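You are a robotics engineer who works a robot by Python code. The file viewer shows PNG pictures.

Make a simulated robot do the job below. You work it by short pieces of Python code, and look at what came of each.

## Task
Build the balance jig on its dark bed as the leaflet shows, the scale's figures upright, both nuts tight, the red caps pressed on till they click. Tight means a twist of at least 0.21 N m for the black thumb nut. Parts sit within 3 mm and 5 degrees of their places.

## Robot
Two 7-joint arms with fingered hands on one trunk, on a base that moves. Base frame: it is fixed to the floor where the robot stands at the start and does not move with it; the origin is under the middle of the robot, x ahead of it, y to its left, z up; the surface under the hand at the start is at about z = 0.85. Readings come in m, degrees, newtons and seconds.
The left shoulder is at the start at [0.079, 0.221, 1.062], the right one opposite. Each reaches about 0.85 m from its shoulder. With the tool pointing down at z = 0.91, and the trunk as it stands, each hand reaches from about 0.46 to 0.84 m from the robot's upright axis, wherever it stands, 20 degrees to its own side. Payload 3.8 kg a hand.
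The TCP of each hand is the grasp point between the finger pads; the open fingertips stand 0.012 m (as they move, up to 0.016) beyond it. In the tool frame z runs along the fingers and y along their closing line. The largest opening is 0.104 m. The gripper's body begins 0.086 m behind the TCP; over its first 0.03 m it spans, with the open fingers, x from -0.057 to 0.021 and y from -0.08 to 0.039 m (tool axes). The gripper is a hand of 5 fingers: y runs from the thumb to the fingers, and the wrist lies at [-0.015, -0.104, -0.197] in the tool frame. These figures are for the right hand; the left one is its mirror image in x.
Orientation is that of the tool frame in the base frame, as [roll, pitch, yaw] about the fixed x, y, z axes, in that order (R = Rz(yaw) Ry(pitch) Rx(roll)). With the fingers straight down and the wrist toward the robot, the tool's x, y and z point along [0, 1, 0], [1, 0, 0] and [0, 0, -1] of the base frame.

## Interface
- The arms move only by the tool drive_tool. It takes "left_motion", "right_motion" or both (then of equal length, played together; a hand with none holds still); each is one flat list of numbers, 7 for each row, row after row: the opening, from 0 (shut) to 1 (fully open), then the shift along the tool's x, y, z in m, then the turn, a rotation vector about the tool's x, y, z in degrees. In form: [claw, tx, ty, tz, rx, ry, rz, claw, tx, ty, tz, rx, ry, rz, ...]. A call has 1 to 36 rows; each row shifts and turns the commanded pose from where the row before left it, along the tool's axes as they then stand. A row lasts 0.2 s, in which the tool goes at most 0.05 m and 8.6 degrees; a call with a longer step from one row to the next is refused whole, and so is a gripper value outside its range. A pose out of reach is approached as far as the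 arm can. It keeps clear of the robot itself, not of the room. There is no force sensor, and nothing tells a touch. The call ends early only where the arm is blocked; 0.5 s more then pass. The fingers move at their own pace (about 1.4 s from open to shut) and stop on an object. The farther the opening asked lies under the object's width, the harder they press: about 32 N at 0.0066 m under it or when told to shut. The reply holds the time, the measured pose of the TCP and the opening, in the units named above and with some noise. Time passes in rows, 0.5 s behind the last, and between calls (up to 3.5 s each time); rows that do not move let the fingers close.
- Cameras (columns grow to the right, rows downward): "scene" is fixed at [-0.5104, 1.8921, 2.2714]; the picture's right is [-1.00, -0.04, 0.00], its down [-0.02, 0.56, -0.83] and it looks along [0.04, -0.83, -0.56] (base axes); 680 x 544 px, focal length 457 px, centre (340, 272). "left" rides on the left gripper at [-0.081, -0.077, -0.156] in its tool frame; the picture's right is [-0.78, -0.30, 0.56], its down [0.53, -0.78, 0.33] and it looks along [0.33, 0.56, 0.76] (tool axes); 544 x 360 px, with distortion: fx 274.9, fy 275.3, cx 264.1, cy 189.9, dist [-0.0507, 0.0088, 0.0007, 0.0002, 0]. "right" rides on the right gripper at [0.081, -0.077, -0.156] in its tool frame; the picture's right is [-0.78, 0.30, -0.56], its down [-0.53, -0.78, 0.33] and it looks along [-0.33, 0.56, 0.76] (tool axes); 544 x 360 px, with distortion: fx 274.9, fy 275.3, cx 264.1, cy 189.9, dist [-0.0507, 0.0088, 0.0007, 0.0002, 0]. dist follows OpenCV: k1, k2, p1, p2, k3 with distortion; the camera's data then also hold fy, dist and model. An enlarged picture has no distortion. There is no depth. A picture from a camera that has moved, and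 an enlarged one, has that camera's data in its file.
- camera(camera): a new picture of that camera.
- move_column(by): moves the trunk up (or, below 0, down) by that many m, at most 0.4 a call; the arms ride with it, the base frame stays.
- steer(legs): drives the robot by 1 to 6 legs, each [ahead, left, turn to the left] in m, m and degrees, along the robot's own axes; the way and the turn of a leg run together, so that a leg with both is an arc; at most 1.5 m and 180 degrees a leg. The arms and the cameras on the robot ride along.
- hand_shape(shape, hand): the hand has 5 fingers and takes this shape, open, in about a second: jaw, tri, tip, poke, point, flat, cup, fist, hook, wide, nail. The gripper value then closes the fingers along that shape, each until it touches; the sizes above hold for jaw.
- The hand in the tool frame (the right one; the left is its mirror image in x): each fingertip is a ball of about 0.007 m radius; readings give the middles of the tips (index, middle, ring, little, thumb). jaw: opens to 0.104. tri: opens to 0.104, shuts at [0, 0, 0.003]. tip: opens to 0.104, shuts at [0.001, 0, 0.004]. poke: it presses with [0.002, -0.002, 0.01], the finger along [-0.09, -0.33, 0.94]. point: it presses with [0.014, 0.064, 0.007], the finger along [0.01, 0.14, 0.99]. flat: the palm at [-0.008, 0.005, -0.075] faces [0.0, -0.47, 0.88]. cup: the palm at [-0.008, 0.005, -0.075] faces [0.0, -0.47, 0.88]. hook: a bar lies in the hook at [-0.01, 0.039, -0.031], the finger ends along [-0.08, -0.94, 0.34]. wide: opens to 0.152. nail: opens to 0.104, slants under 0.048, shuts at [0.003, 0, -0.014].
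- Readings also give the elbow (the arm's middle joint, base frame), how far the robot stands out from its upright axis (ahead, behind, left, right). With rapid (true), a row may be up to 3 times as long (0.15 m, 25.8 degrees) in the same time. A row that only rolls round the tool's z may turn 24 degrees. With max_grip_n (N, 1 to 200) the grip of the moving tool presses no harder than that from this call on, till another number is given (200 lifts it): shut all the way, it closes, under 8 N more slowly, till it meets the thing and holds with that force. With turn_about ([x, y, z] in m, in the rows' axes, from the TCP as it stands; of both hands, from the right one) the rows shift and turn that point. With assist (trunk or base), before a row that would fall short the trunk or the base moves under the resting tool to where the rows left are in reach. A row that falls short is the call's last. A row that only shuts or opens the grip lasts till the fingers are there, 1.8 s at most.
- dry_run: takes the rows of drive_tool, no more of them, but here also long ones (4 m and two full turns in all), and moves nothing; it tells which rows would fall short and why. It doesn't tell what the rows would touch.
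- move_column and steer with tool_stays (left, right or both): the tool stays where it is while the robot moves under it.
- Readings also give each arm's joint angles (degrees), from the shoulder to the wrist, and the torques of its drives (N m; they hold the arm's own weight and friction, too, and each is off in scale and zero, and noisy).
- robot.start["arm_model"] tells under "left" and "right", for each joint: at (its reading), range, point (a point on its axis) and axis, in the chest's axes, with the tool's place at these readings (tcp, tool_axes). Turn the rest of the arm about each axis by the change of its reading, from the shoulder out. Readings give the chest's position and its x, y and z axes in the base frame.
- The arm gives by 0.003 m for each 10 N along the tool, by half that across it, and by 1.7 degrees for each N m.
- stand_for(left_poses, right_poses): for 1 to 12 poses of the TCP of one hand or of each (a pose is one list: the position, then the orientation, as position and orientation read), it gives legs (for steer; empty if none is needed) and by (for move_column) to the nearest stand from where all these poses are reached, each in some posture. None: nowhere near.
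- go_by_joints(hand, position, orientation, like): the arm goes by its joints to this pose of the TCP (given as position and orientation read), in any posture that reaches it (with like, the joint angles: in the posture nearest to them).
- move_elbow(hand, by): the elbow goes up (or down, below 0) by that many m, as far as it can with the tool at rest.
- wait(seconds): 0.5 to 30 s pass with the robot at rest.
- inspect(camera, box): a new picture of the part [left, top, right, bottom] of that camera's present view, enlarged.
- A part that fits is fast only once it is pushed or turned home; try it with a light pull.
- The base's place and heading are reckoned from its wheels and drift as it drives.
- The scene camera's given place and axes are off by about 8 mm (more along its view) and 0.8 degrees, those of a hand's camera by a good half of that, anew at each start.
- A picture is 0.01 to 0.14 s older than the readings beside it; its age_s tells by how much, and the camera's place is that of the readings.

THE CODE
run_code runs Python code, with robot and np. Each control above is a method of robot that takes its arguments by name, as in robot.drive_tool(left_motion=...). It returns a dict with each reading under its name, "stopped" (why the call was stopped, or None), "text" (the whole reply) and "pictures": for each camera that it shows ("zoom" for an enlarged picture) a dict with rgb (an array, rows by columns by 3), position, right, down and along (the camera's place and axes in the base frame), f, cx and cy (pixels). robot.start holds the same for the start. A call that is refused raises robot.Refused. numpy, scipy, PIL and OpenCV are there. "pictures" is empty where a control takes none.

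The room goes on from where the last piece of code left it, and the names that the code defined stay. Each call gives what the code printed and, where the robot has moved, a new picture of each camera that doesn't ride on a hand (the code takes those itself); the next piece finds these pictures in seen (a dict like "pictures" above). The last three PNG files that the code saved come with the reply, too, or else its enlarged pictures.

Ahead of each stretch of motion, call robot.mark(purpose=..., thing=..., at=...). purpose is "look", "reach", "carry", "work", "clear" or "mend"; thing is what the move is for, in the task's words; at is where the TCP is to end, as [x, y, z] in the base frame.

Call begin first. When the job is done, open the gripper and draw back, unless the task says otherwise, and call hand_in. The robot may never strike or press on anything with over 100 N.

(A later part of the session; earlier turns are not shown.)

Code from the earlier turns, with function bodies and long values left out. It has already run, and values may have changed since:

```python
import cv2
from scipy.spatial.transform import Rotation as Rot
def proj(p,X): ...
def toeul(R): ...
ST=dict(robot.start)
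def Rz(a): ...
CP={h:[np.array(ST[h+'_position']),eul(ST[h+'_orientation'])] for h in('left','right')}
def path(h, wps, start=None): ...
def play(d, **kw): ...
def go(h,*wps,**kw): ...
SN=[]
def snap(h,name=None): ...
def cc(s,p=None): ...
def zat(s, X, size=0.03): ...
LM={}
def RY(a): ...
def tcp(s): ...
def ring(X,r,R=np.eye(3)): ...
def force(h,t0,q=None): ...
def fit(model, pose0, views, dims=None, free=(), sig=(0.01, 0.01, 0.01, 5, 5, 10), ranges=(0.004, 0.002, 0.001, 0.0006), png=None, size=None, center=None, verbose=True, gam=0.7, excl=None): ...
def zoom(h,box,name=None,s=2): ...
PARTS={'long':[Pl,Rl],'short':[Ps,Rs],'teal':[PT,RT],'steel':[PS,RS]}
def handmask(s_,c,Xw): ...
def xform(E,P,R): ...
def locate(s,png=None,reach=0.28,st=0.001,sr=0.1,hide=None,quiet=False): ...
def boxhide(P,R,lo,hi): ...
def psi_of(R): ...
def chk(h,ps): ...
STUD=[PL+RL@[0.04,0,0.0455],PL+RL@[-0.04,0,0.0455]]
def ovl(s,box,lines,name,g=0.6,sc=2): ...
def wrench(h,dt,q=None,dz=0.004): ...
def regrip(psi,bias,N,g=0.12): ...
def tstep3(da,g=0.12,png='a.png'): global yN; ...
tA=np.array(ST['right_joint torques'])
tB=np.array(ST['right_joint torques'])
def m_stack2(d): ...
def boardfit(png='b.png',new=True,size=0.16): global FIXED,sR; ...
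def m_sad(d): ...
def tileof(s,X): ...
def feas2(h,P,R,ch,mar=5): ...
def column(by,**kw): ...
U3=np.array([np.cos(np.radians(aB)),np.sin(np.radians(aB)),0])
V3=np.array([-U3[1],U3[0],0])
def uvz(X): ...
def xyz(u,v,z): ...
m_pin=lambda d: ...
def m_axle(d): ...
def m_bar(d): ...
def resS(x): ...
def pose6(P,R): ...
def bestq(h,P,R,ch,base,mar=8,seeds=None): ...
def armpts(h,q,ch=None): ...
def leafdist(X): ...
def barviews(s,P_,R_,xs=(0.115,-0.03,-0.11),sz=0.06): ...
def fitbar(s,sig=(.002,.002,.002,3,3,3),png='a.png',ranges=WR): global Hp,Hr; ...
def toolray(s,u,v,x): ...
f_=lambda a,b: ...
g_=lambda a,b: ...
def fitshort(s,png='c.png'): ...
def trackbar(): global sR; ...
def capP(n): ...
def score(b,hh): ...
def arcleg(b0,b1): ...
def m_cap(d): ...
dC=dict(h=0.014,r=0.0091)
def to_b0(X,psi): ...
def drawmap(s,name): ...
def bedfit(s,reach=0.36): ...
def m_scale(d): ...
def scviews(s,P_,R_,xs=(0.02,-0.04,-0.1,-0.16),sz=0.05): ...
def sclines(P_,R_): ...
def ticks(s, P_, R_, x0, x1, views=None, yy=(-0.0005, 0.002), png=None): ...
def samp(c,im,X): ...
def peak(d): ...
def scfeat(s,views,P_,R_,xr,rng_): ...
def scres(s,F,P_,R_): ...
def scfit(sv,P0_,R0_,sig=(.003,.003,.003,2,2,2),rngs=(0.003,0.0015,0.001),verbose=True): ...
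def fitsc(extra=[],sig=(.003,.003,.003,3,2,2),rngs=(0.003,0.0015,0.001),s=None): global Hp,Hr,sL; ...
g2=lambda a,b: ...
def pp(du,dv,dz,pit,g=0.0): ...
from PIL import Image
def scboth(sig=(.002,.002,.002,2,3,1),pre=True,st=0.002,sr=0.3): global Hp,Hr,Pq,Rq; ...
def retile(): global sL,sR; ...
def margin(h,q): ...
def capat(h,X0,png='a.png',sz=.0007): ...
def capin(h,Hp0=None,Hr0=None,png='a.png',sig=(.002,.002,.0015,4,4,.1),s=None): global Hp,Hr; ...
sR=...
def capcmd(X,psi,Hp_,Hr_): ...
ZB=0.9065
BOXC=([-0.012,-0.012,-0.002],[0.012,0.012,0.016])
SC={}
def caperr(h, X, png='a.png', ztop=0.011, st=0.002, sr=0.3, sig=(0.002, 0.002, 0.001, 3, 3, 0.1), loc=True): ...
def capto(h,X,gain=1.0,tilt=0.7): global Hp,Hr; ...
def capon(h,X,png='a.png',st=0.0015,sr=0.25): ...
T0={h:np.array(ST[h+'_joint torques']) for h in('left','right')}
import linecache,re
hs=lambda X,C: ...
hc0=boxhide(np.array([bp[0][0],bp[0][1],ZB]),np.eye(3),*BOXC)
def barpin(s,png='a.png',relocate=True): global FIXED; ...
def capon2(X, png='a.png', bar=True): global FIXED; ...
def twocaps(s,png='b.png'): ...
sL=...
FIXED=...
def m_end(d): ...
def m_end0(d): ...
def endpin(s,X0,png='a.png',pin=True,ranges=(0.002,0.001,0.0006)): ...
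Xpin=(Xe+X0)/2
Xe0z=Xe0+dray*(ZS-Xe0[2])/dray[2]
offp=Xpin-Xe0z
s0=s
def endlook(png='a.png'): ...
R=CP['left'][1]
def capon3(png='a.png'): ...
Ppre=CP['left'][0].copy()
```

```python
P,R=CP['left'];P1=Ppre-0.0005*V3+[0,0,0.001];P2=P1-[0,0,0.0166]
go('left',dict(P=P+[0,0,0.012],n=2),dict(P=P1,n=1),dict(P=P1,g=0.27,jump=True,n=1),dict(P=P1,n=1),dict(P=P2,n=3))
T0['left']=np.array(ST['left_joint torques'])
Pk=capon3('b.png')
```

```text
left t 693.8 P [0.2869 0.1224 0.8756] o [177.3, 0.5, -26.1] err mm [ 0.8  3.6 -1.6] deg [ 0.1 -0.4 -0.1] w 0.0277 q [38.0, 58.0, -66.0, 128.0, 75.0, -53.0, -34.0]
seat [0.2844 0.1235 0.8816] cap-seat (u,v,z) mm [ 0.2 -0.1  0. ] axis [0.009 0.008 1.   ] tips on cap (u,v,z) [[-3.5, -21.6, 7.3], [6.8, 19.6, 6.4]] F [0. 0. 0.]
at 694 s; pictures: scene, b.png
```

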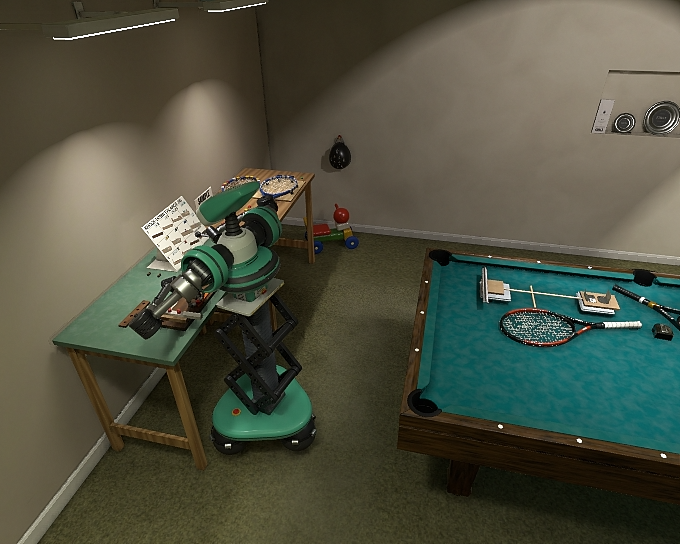

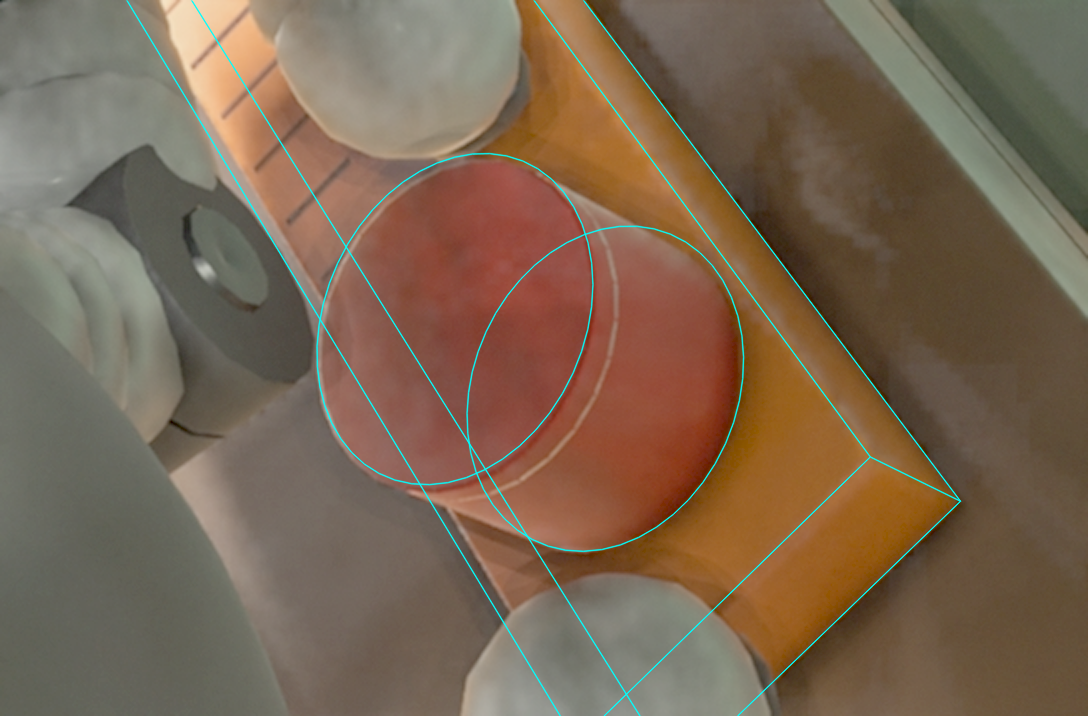

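```python
go('left',dict(d=-0.0008*U3+0.0006*V3+np.array([0,0,0.0008]),n=1),dict(d=[0,0,0],n=1,g=0.0,jump=True),dict(d=[0,0,0],n=1),dict(d=np.array([0,0,0.004]),n=2),max_grip_n=5)
Pk=capon3()
```

```text
left t 695.9 P [0.2883 0.1208 0.8799] o [177.3, 0.5, -26.1] err mm [ 2.9  1.3 -2.1] deg [ 0.1 -0.4 -0.1] w 0.0118 q [38.0, 58.0, -66.0, 129.0, 75.0, -53.0, -34.0]
seat [0.2859 0.1235 0.881 ] cap-seat (u,v,z) mm [ 0.3  0.1 -0.1] axis [-0.008  0.008  1.   ] tips on cap (u,v,z) [[-4.3, -13.6, 10.3], [3.1, 13.3, 11.5]] F [0.7 1.5 6.3]
at 696 s; pictures: scene, a.png
```

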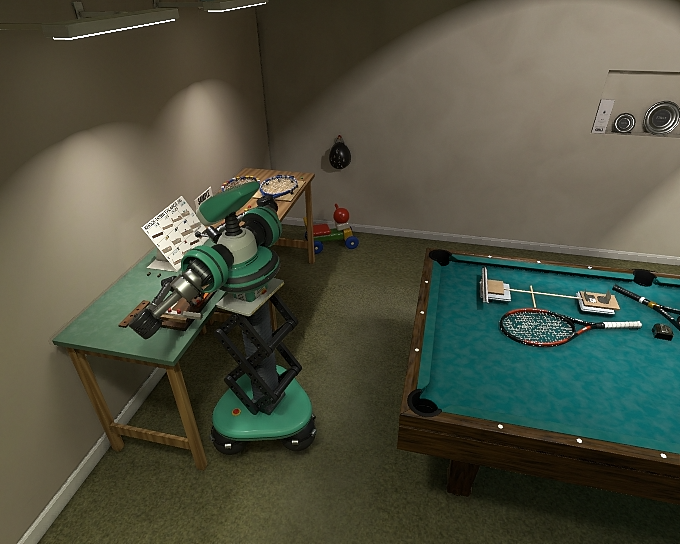

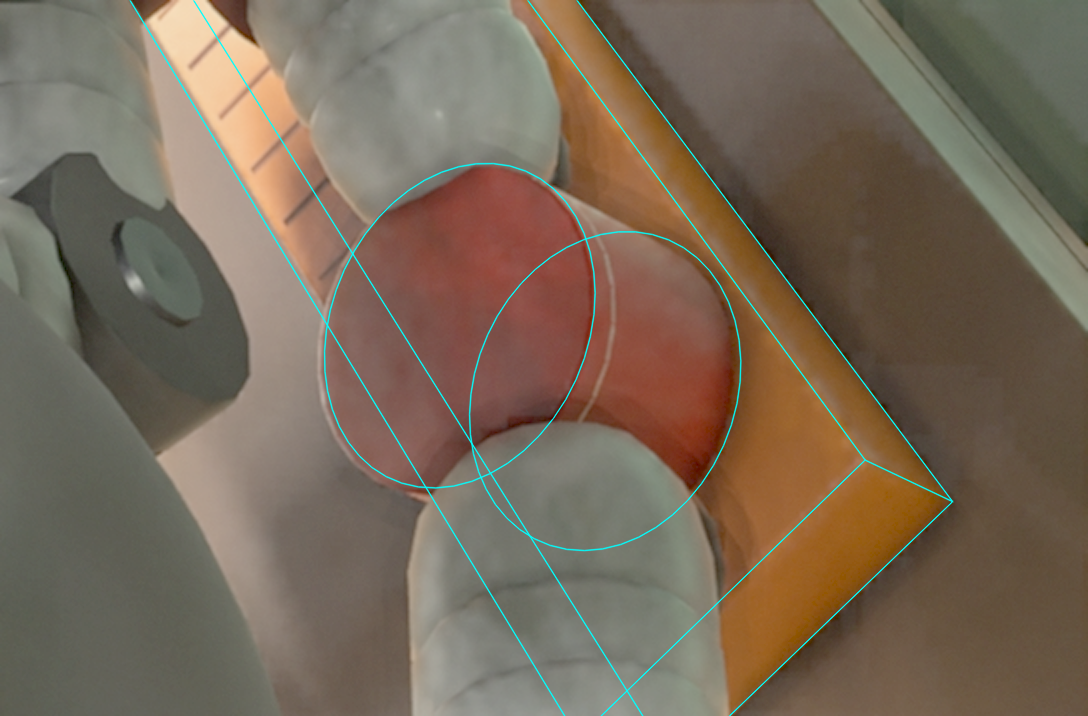

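```python
PLf=xyz(0.33,0.22,1.0)
p0=path('left',[dict(d=[0,0,-0.0015],g=0.275,jump=True,n=2),dict(d=[0,0,0.018],n=1),dict(d=[0,0,0.04],n=1)])
p1=path('left',[dict(P=PLf,R=RY(-108),g=0.8,n=3)],start=p0[-1])
pr=path('right',[dict(d=[0,0,0],n=2),dict(d=np.array([0,0,0.04])-0.03*V3,R=RY(-95),g=0.8,n=5)])
ok=chk('left',p0+p1);ok2=chk('right',pr)
if ok:
    robot.mark(purpose='clear',thing='red cap',at=[float(x) for x in PLf])
    play({'left':p0+p1,'right':pr} if ok2 else {'left':p0+p1})
    retile()
    Image.fromarray(sL['p']['rgb']).resize((1088,720),Image.LANCZOS).save('a.png');Image.fromarray(sR['p']['rgb']).resize((1088,720),Image.LANCZOS).save('b.png')
```

```text
7 rows: every row is in reach
left 
7 rows: every row is in reach
right 
left t 698.7 P [0.3661 0.1606 1.0023] o [-179.7, -0.2, -18.0] err mm [1.4 4.8 2.3] deg [ 0.2 -0.3  0. ] w 0.0738 q [49.0, 68.0, -52.0, 132.0, 94.0, -65.0, -30.0]
right t 698.7 P [ 0.2144 -0.2397  1.0033] o [180.0, -0.2, -4.8] err mm [0.6 2.4 1.3] deg [-0.  -0.2  0.2] w 0.082 q [87.0, 73.0, -92.0, 137.0, 55.0, -111.0, 130.0]
at 699 s; pictures: scene, a.png, b.png
```

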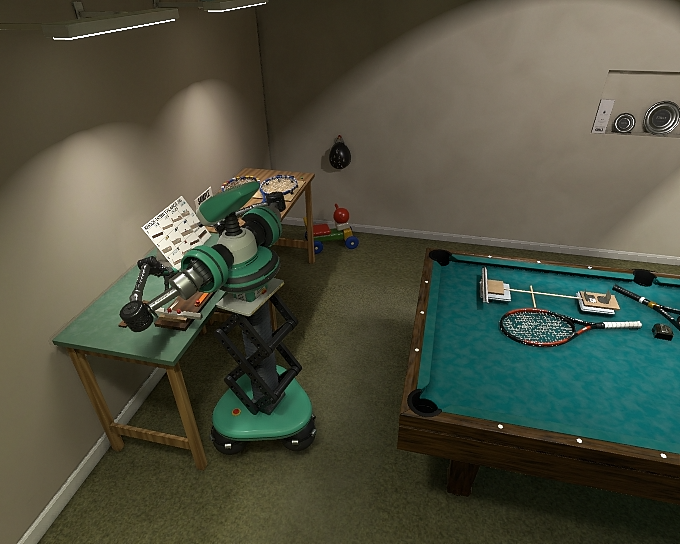

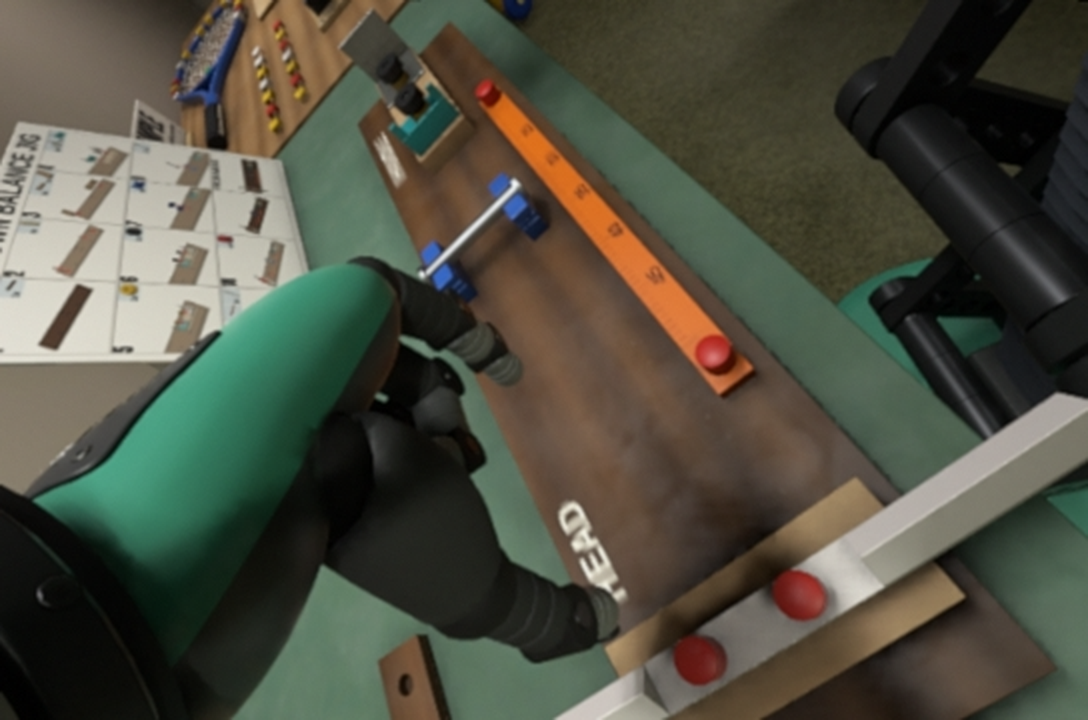

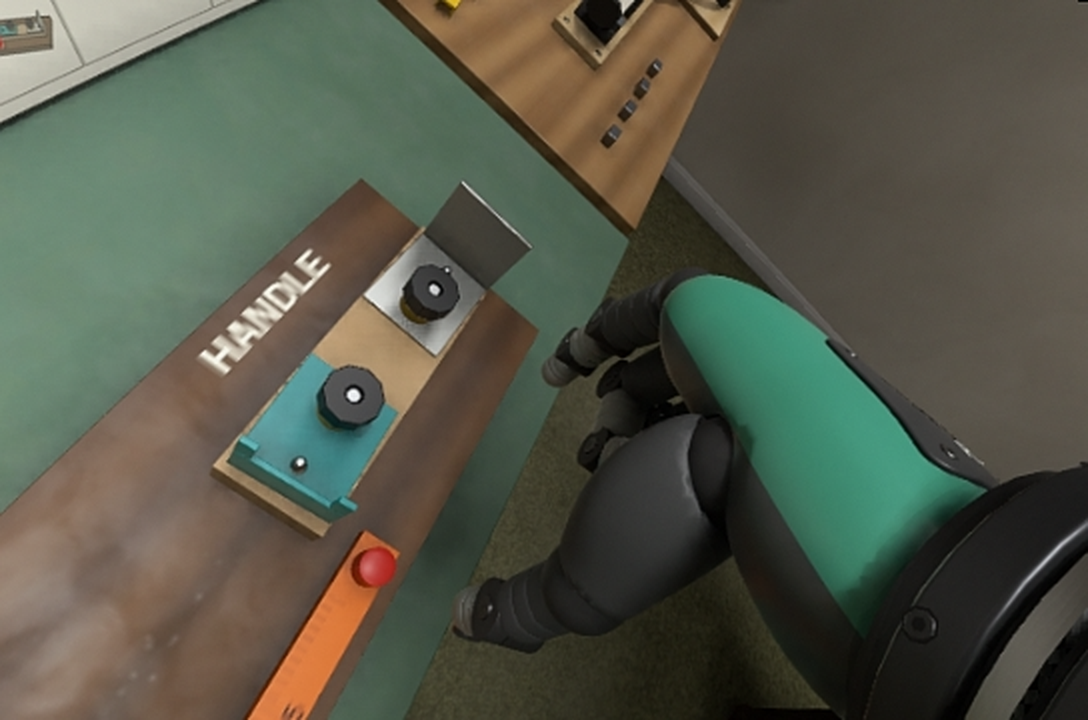

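```python
PARTS['bar']=(np.array([0.3640,0.2286,0.8915]),Rz(170.0))
F0=dict(FIXED)
PL_,RL_=PARTS['long']
hl=lambda X,C:boxhide(PL_,RL_,[-0.097,-0.03,0.001],[0.097,0.03,0.045])(X,C)|boxhide(PL_,RL_,[-0.09,-0.028,0.02],[-0.084,0.028,0.078])(X,C)
FIXED={k:F0[k] for k in('bed','scale')}
try:
    locate(sR,st=0.003,sr=0.4,reach=0.4,hide=hl,quiet=True);locate(sR,st=0.001,sr=0.15,reach=0.4,hide=hl)
    FIXED={k:F0[k] for k in('bed','scale','sad1','sad2')}
    locate(sL,st=0.003,sr=0.4,reach=0.45,hide=hs,quiet=True);locate(sL,st=0.001,sr=0.15,reach=0.45,hide=hs)
finally: FIXED=F0
def rp(n,Pp,Rp): print('%-6s'%n,'uvz',(uvz(Pp)*1000).round(1),'yaw to bed %.1f'%((toeul(Rp)[2]+10.56+45)%90-45),'tilt %.1f'%np.degrees(np.arccos(Rp[2,2])),'moved since',((Pp-PARTS[n][0])*1000).round(1))
Cr=cc(sR)['position']
nuts=[boxhide(np.r_[PARTS[k][0][:2],0.895],np.eye(3),[-0.015,-0.015,0],[0.015,0.015,0.026]) for k in('sp0','sp1')]
exR=lambda s_,c_,X:handmask(s_,c_,X)|nuts[0](X,Cr)|nuts[1](X,Cr)
for n,sz in(('long',0.2),('teal',0.08),('steel',0.08)):
    m,d_=FIXED[n];Pp,Rp,_=fit(m,PARTS[n],[sR],d_,sig=(.002,.002,.0005,.5,.5,2),ranges=(0.003,0.002,0.001,0.0006),excl=exR,size=sz,verbose=False);rp(n,Pp,Rp)
Cc=cc(sL)['position'];hc1=boxhide(np.array([0.3876,0.2247,ZB]),np.eye(3),*BOXC);hb=boxhide(*PARTS['bar'],[-0.141,-0.012,0.0005],[0.141,0.012,0.031])
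for n,sz,ex in(('short',0.15,lambda s_,c_,X:handmask(s_,c_,X)|hb(X,Cc)),('bar',0.25,lambda s_,c_,X:handmask(s_,c_,X)|hc0(X,Cc)|hc1(X,Cc)),('sad1',0.05,handmask),('sad2',0.05,handmask)):
    m,d_=FIXED[n];Pp,Rp,_=fit(m,PARTS[n],[sL],d_,sig=(.002,.002,.0005,.5,.5,2),ranges=(0.003,0.002,0.001,0.0006),excl=ex,size=sz,verbose=False);rp(n,Pp,Rp)
print('nominal short',(uvz((LM['hA']+LM['hB'])/2)*1000).round(1),'long',(uvz((LM['hC']+LM['hD'])/2)*1000).round(1))
drawmap(sL,'a.png');drawmap(sR,'b.png')
t=zoom('left',[200,70,300,160]);Image.fromarray(cv2.resize(t['rgb'],None,fx=2,fy=2,interpolation=cv2.INTER_CUBIC)).save('c.png')
```

```text
located: tcp [ 0.2167 -0.2378  1.0023] shift [0. 0. 0.] -cmd [2.8 4.3 0.3] deg [ 0.14 -0.27  0.68] 6 tiles
  located: tcp [0.3643 0.1626 1.0011] shift [-0.1  0.1 -0. ] -cmd [-0.4  6.8  1.1] deg [ 0.01 -0.81  0.39] 5 tiles
long   uvz [ 316.8 -257.5  871.6] yaw to bed -0.1 tilt 0.2 moved since [-0.  -0.4 -0.1]
teal   uvz [ 316.2 -182.6  891.7] yaw to bed 2.6 tilt 0.1 moved since [-0.7 -0.  -0. ]
steel  uvz [ 316.1 -331.1  891.6] yaw to bed -2.2 tilt 0.2 moved since [-0.  -0.1  0.1]
short  uvz [315.9 292.  871.5] yaw to bed 1.2 tilt 0.1 moved since [-0.2  1.2 -0.2]
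bar    uvz [315.5 292.6 891.8] yaw to bed 0.4 tilt 0.2 moved since [-0.3  1.2  0.3]
sad1   uvz [371.7 -24.5 871.6] yaw to bed 0.3 tilt 0.6 moved since [-0.9 -0.2  0. ]
sad2   uvz [296.6 -23.4 871.5] yaw to bed 0.1 tilt 0.5 moved since [-0.7  0.3 -0.1]
nominal short [316.8 292.7 871.6] long [ 316.8 -257.9  871.6]
at 699 s; pictures: a.png, b.png, c.png
```

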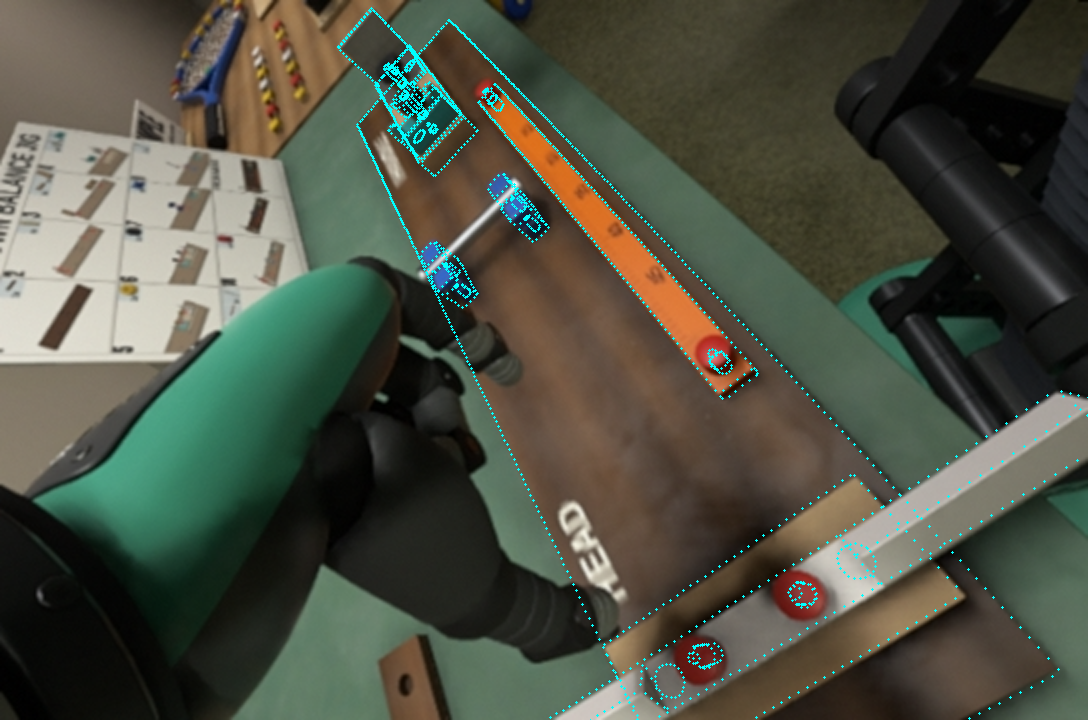

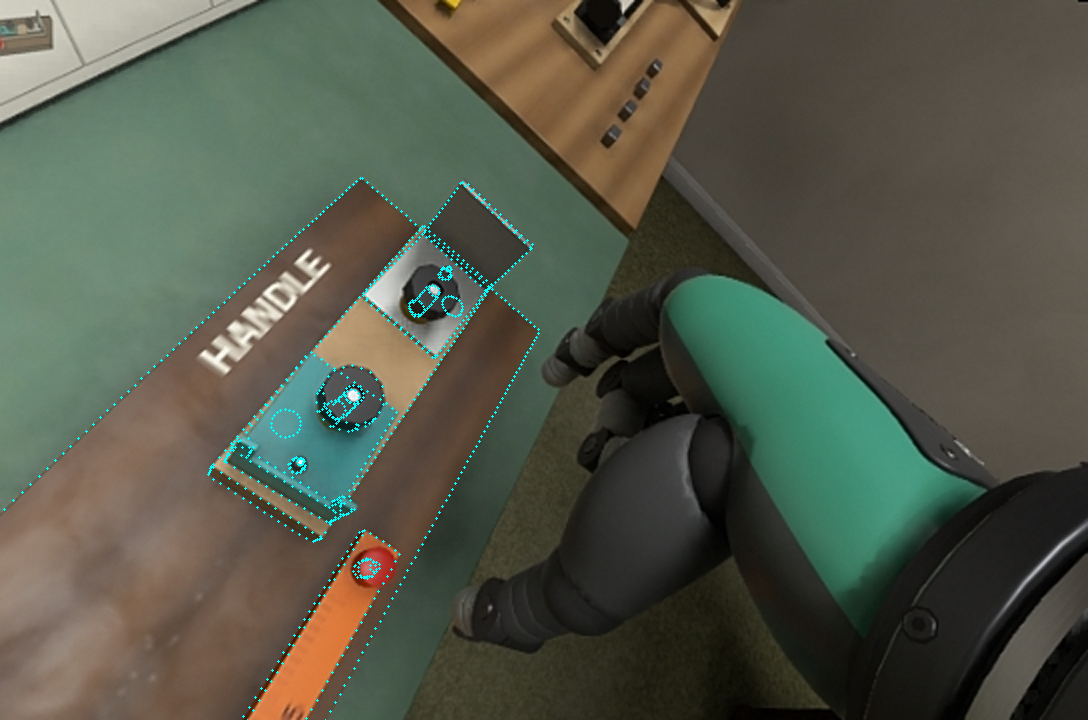

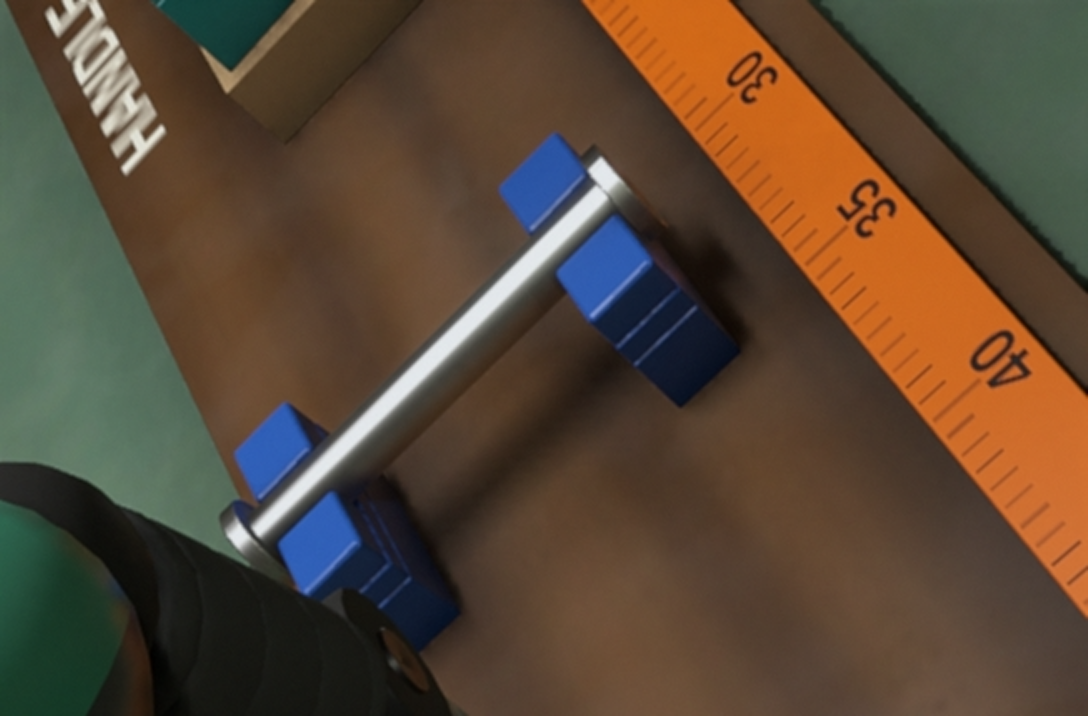

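```python
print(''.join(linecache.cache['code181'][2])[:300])
for n in('tA','tB'):
    print(n,globals().get(n))
robot.mark(purpose='clear',thing='balance jig',at=[float(x) for x in CP['left'][0]+[0,0,0.1]])
column(0.10)
retile()
Image.fromarray(sL['p']['rgb']).resize((1088,720),Image.LANCZOS).save('a.png');Image.fromarray(sR['p']['rgb']).resize((1088,720),Image.LANCZOS).save('b.png')
t=zoom('scene',[40,180,260,356]);Image.fromarray(cv2.resize(t['rgb'],None,fx=1.6,fy=1.6,interpolation=cv2.INTER_CUBIC)).save('c.png')
```

```text
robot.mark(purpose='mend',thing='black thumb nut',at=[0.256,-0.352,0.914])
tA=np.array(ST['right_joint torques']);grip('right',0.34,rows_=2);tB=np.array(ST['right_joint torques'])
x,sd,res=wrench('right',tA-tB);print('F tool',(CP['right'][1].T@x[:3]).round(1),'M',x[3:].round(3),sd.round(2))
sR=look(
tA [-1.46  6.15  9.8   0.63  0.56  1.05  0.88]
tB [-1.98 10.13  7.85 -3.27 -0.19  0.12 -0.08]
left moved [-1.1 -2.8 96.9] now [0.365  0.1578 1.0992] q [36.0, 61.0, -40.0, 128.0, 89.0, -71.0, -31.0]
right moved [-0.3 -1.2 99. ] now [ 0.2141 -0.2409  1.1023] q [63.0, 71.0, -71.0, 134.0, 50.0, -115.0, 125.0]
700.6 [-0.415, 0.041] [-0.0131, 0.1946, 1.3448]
at 701 s; pictures: scene, a.png, b.png, c.png
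```

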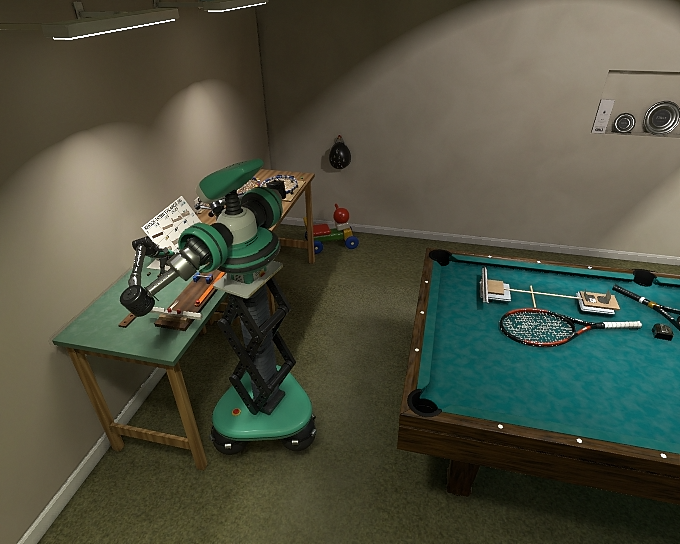

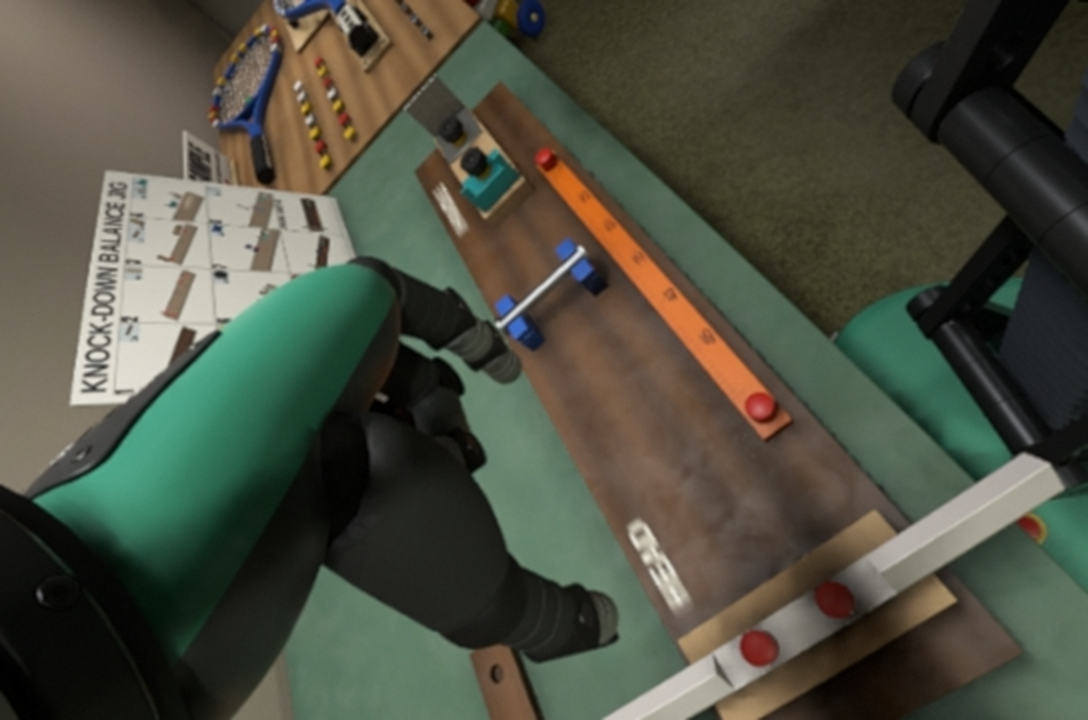

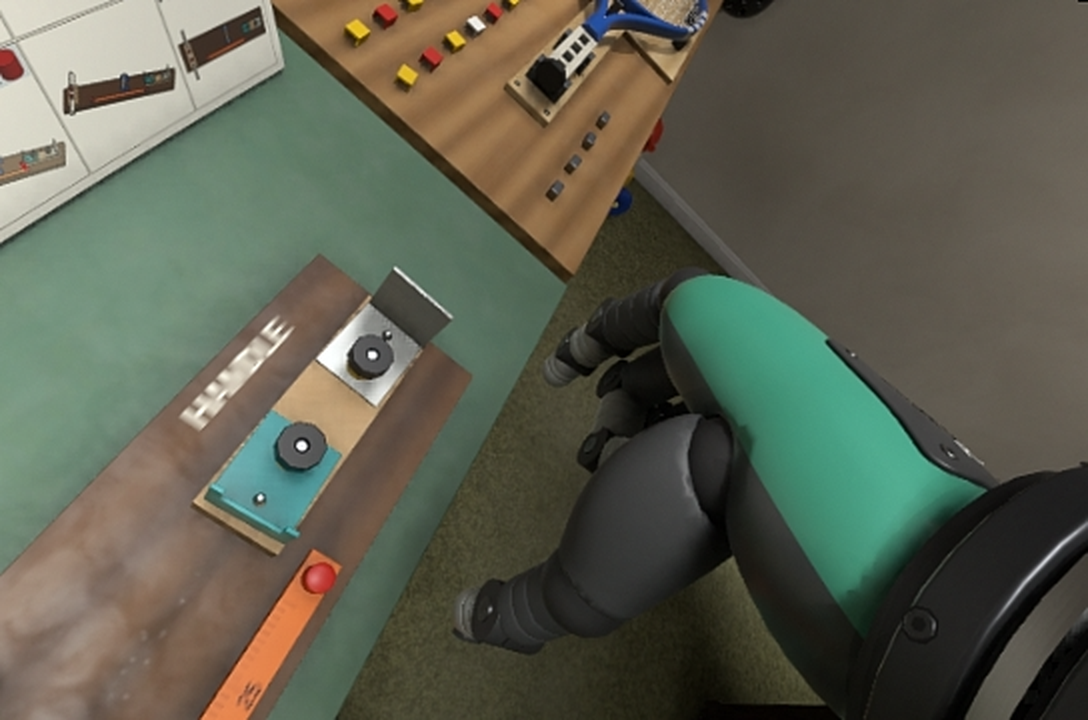

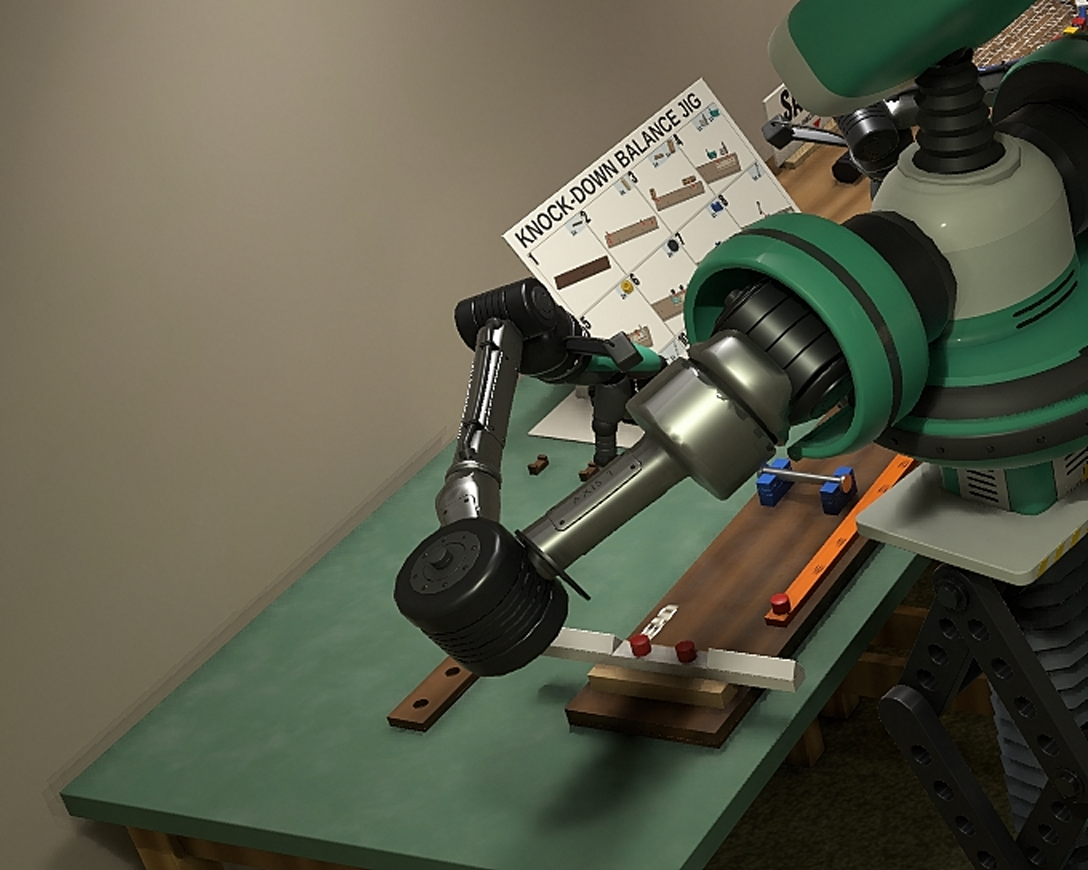

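```python
t=zoom('right',[20,0,150,86]);Image.fromarray(cv2.resize(t['rgb'],None,fx=2,fy=2,interpolation=cv2.INTER_CUBIC)).save('a.png')
t=zoom('right',[90,130,240,290]);Image.fromarray(cv2.resize(t['rgb'],None,fx=2,fy=2,interpolation=cv2.INTER_CUBIC)).save('b.png')
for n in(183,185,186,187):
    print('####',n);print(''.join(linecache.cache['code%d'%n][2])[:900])
```

```text
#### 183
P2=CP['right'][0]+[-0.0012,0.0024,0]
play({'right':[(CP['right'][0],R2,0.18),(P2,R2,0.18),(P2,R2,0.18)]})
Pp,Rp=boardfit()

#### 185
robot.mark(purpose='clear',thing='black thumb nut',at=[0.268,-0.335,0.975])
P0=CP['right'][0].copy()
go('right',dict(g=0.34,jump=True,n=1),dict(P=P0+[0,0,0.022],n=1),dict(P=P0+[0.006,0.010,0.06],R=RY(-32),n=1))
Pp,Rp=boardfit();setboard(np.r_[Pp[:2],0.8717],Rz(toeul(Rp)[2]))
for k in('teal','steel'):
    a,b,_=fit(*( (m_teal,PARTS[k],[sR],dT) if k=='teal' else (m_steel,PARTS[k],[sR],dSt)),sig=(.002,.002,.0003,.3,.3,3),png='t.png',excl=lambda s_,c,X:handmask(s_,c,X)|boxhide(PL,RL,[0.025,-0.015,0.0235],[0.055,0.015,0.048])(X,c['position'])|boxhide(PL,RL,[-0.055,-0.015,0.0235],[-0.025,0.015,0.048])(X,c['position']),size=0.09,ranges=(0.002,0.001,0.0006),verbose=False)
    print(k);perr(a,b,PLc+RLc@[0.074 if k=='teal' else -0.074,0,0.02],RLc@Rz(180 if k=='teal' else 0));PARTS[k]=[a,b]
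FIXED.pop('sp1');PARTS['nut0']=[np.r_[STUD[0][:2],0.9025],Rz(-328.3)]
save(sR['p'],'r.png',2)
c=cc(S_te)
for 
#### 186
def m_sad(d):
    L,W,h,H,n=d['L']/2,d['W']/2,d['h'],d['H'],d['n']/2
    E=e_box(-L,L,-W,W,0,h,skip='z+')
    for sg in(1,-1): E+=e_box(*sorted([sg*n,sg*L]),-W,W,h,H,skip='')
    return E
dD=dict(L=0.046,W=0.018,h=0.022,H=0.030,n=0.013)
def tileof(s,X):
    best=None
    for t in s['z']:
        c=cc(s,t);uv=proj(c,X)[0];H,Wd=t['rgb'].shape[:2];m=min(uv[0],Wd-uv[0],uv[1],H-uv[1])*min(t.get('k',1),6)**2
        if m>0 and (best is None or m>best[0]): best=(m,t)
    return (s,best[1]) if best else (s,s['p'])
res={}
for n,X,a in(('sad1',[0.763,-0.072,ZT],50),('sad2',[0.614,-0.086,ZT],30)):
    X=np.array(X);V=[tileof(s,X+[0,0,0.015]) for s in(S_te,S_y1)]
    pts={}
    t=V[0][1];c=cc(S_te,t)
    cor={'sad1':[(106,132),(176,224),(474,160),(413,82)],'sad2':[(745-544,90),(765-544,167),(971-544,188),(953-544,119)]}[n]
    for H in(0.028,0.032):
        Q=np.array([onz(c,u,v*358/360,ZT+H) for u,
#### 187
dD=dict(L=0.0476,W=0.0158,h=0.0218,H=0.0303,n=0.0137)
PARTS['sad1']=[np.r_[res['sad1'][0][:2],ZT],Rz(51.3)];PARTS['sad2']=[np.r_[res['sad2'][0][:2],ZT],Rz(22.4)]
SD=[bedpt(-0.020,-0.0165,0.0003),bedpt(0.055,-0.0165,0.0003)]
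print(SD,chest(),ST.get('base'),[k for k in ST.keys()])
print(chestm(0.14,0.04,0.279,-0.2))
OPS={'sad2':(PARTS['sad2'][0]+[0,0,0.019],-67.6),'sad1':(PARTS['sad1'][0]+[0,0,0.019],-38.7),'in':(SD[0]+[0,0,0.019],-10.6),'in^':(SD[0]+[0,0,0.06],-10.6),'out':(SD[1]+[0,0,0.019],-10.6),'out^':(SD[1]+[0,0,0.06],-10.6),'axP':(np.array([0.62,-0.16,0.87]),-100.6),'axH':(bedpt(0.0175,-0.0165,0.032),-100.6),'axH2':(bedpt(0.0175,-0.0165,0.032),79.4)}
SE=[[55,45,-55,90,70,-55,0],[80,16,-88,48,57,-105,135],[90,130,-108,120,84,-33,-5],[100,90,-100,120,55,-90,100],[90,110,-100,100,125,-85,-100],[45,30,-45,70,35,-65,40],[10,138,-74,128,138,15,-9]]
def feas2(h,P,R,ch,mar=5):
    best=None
at 701 s; pictures: a.png, b.png
```

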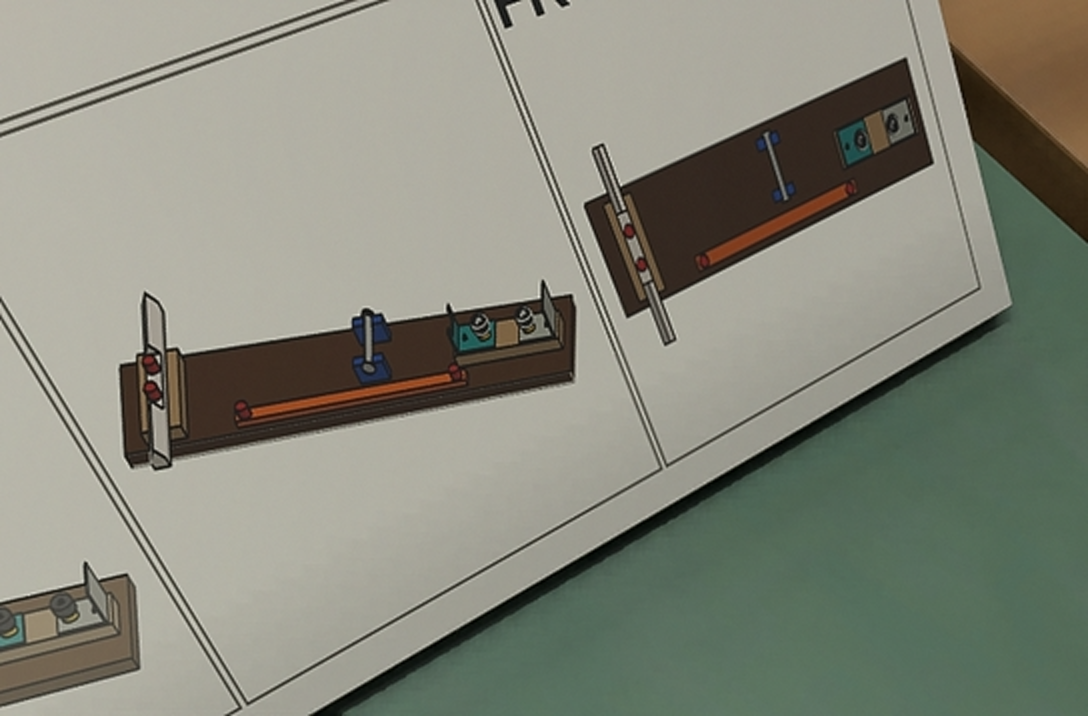

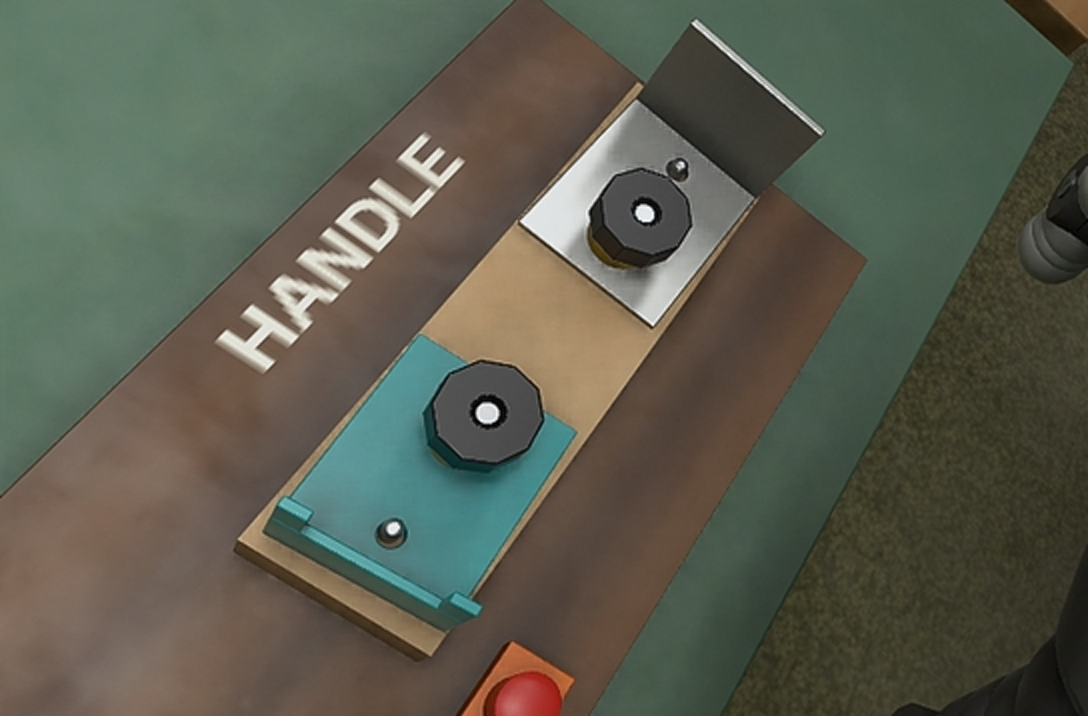

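```python
cand=[s for s in SN if s['h']=='right' and 'cmd' in s and np.linalg.norm(s['cmd'][0]-[0.256,-0.352,0.914])<0.015]
for s in cand[-16:]: print(s['id'],s['t'],s['cmd'][0].round(4),'psi cmd %.1f'%psi_of(s['cmd'][1]),'twist lag deg %.2f'%Rot.from_matrix(s['rd'][1]@s['cmd'][1].T).as_rotvec(degrees=True)[2],np.round(s['q']).tolist(),'tips',(s['tips'][[0,4]]*1000).round(0).tolist())
```

```text
234 443.7 [ 0.2573 -0.354   0.9121] psi cmd 14.0 twist lag deg -0.20 [94.0, 128.0, -107.0, 93.0, 127.0, -52.0, -68.0] tips [[10.0, 17.0, 4.0], [-1.0, -17.0, 2.0]]
235 444.5 [ 0.2566 -0.3541  0.9121] psi cmd -2.0 twist lag deg -0.10 [87.0, 132.0, -106.0, 101.0, 121.0, -38.0, -49.0] tips [[10.0, 17.0, 4.0], [-1.0, -17.0, 2.0]]
236 445.3 [ 0.2559 -0.3539  0.9121] psi cmd -18.0 twist lag deg -0.00 [73.0, 133.0, -102.0, 108.0, 113.0, -22.0, -23.0] tips [[9.0, 19.0, 4.0], [0.0, -17.0, 2.0]]
237 446.5 [ 0.2553 -0.3536  0.9121] psi cmd -34.0 twist lag deg 0.30 [17.0, 133.0, -81.0, 115.0, 112.0, 12.0, 16.0] tips [[9.0, 19.0, 4.0], [0.0, -17.0, 2.0]]
238 447.4 [ 0.2547 -0.3532  0.9121] psi cmd -50.0 twist lag deg 0.20 [-5.0, 138.0, -70.0, 119.0, 144.0, 21.0, 11.0] tips [[9.0, 19.0, 5.0], [-2.0, -17.0, 2.0]]
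239 452.3 [ 0.2579 -0.3537  0.9121] psi cmd 29.0 twist lag deg -0.10 [3.0, 122.0, -74.0, 84.0, 30.0, 56.0, 50.0] tips [[10.0, 19.0, 4.0], [-0.0, -17.0, 2.0]]
240 453.3 [ 0.2572 -0.354   0.9121] psi cmd 13.0 twist lag deg 0.10 [7.0, 125.0, -78.0, 93.0, 40.0, 45.0, 53.0] tips [[10.0, 18.0, 5.0], [-5.0, -16.0, 2.0]]
241 454.2 [ 0.2568 -0.3541  0.9121] psi cmd 3.0 twist lag deg 0.40 [9.0, 127.0, -80.0, 98.0, 46.0, 38.0, 54.0] tips [[10.0, 18.0, 5.0], [-4.0, -16.0, 2.0]]
242 455.0 [ 0.2563 -0.354   0.9121] psi cmd -7.0 twist lag deg 0.10 [13.0, 129.0, -81.0, 103.0, 52.0, 30.0, 55.0] tips [[9.0, 18.0, 4.0], [-3.0, -17.0, 2.0]]
243 456.0 [ 0.2559 -0.3539  0.9121] psi cmd -17.0 twist lag deg 0.80 [17.0, 130.0, -83.0, 107.0, 59.0, 21.0, 54.0] tips [[10.0, 18.0, 4.0], [-3.0, -17.0, 2.0]]
244 457.4 [ 0.2555 -0.3538  0.9121] psi cmd -27.0 twist lag deg 0.60 [30.0, 131.0, -87.0, 112.0, 68.0, 6.0, 47.0] tips [[6.0, 19.0, 4.0], [1.0, -16.0, 2.0]]
245 458.6 [ 0.2551 -0.3536  0.9121] psi cmd -37.0 twist lag deg 0.60 [60.0, 132.0, -97.0, 116.0, 60.0, -16.0, 49.0] tips [[9.0, 19.0, 4.0], [-3.0, -15.0, 1.0]]
246 460.3 [ 0.2551 -0.3536  0.9121] psi cmd -37.0 twist lag deg -0.00 [59.0, 132.0, -97.0, 116.0, 61.0, -16.0, 50.0] tips [[8.0, 25.0, 4.0], [0.0, -26.0, 3.0]]
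247 460.3 [ 0.2551 -0.3536  0.9121] psi cmd -37.0 twist lag deg -0.00 [59.0, 132.0, -97.0, 116.0, 61.0, -16.0, 50.0] tips [[8.0, 25.0, 4.0], [0.0, -26.0, 3.0]]
248 461.6 [ 0.2561 -0.3503  0.9121] psi cmd -37.0 twist lag deg 0.00 [60.0, 132.0, -97.0, 116.0, 60.0, -16.0, 50.0] tips [[8.0, 20.0, 4.0], [0.0, -19.0, 2.0]]
249 462.4 [ 0.2549 -0.3479  0.9121] psi cmd -37.0 twist lag deg -0.00 [60.0, 133.0, -97.0, 117.0, 59.0, -17.0, 51.0] tips [[8.0, 20.0, 4.0], [0.0, -18.0, 2.0]]
at 701 s; pictures: none, as the robot has not moved
```

```python
x,sd,res=wrench('right',tA-tB,q=SN[245]['q']);print('M',x[3:].round(2),'sd',sd[3:].round(2),'F',x[:3].round(1))
c0=[s for s in SN if s['h']=='right' and 'cmd' in s and np.linalg.norm(s['cmd'][0]-np.r_[STUD[0][:2],0.912])<0.012]
for s in c0[-14:]: print(s['id'],s['t'],'psi %.0f'%psi_of(s['cmd'][1]),'grip span %.0f'%((s['tips'][0,1]-s['tips'][4,1])*1000),'twist lag deg %.2f'%Rot.from_matrix(s['rd'][1]@s['cmd'][1].T).as_rotvec(degrees=True)[2])
```

```text
M [-0.01  0.04 -0.67] sd [0.04 0.04 0.08] F [ 7.4  2.4 -0.1]
199 324.7 psi 17 grip span 32 twist lag deg 0.30
200 324.7 psi 17 grip span 32 twist lag deg 0.30
201 325.8 psi 17 grip span 33 twist lag deg 0.40
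202 325.8 psi 17 grip span 33 twist lag deg 0.40
203 328.5 psi 17 grip span 52 twist lag deg 0.00
204 328.5 psi 17 grip span 52 twist lag deg 0.00
205 331.5 psi 35 grip span 37 twist lag deg -0.30
206 333.0 psi 19 grip span 35 twist lag deg 0.40
207 333.7 psi 11 grip span 35 twist lag deg 0.60
208 334.4 psi 5 grip span 33 twist lag deg 0.80
209 334.4 psi 5 grip span 33 twist lag deg 0.80
210 336.1 psi 5 grip span 50 twist lag deg 0.00
211 336.1 psi 5 grip span 50 twist lag deg 0.00
212 336.1 psi 5 grip span 50 twist lag deg 0.00
at 701 s; pictures: none, as the robot has not moved
```

Request:
hand_in()

```text
Handed in.
```

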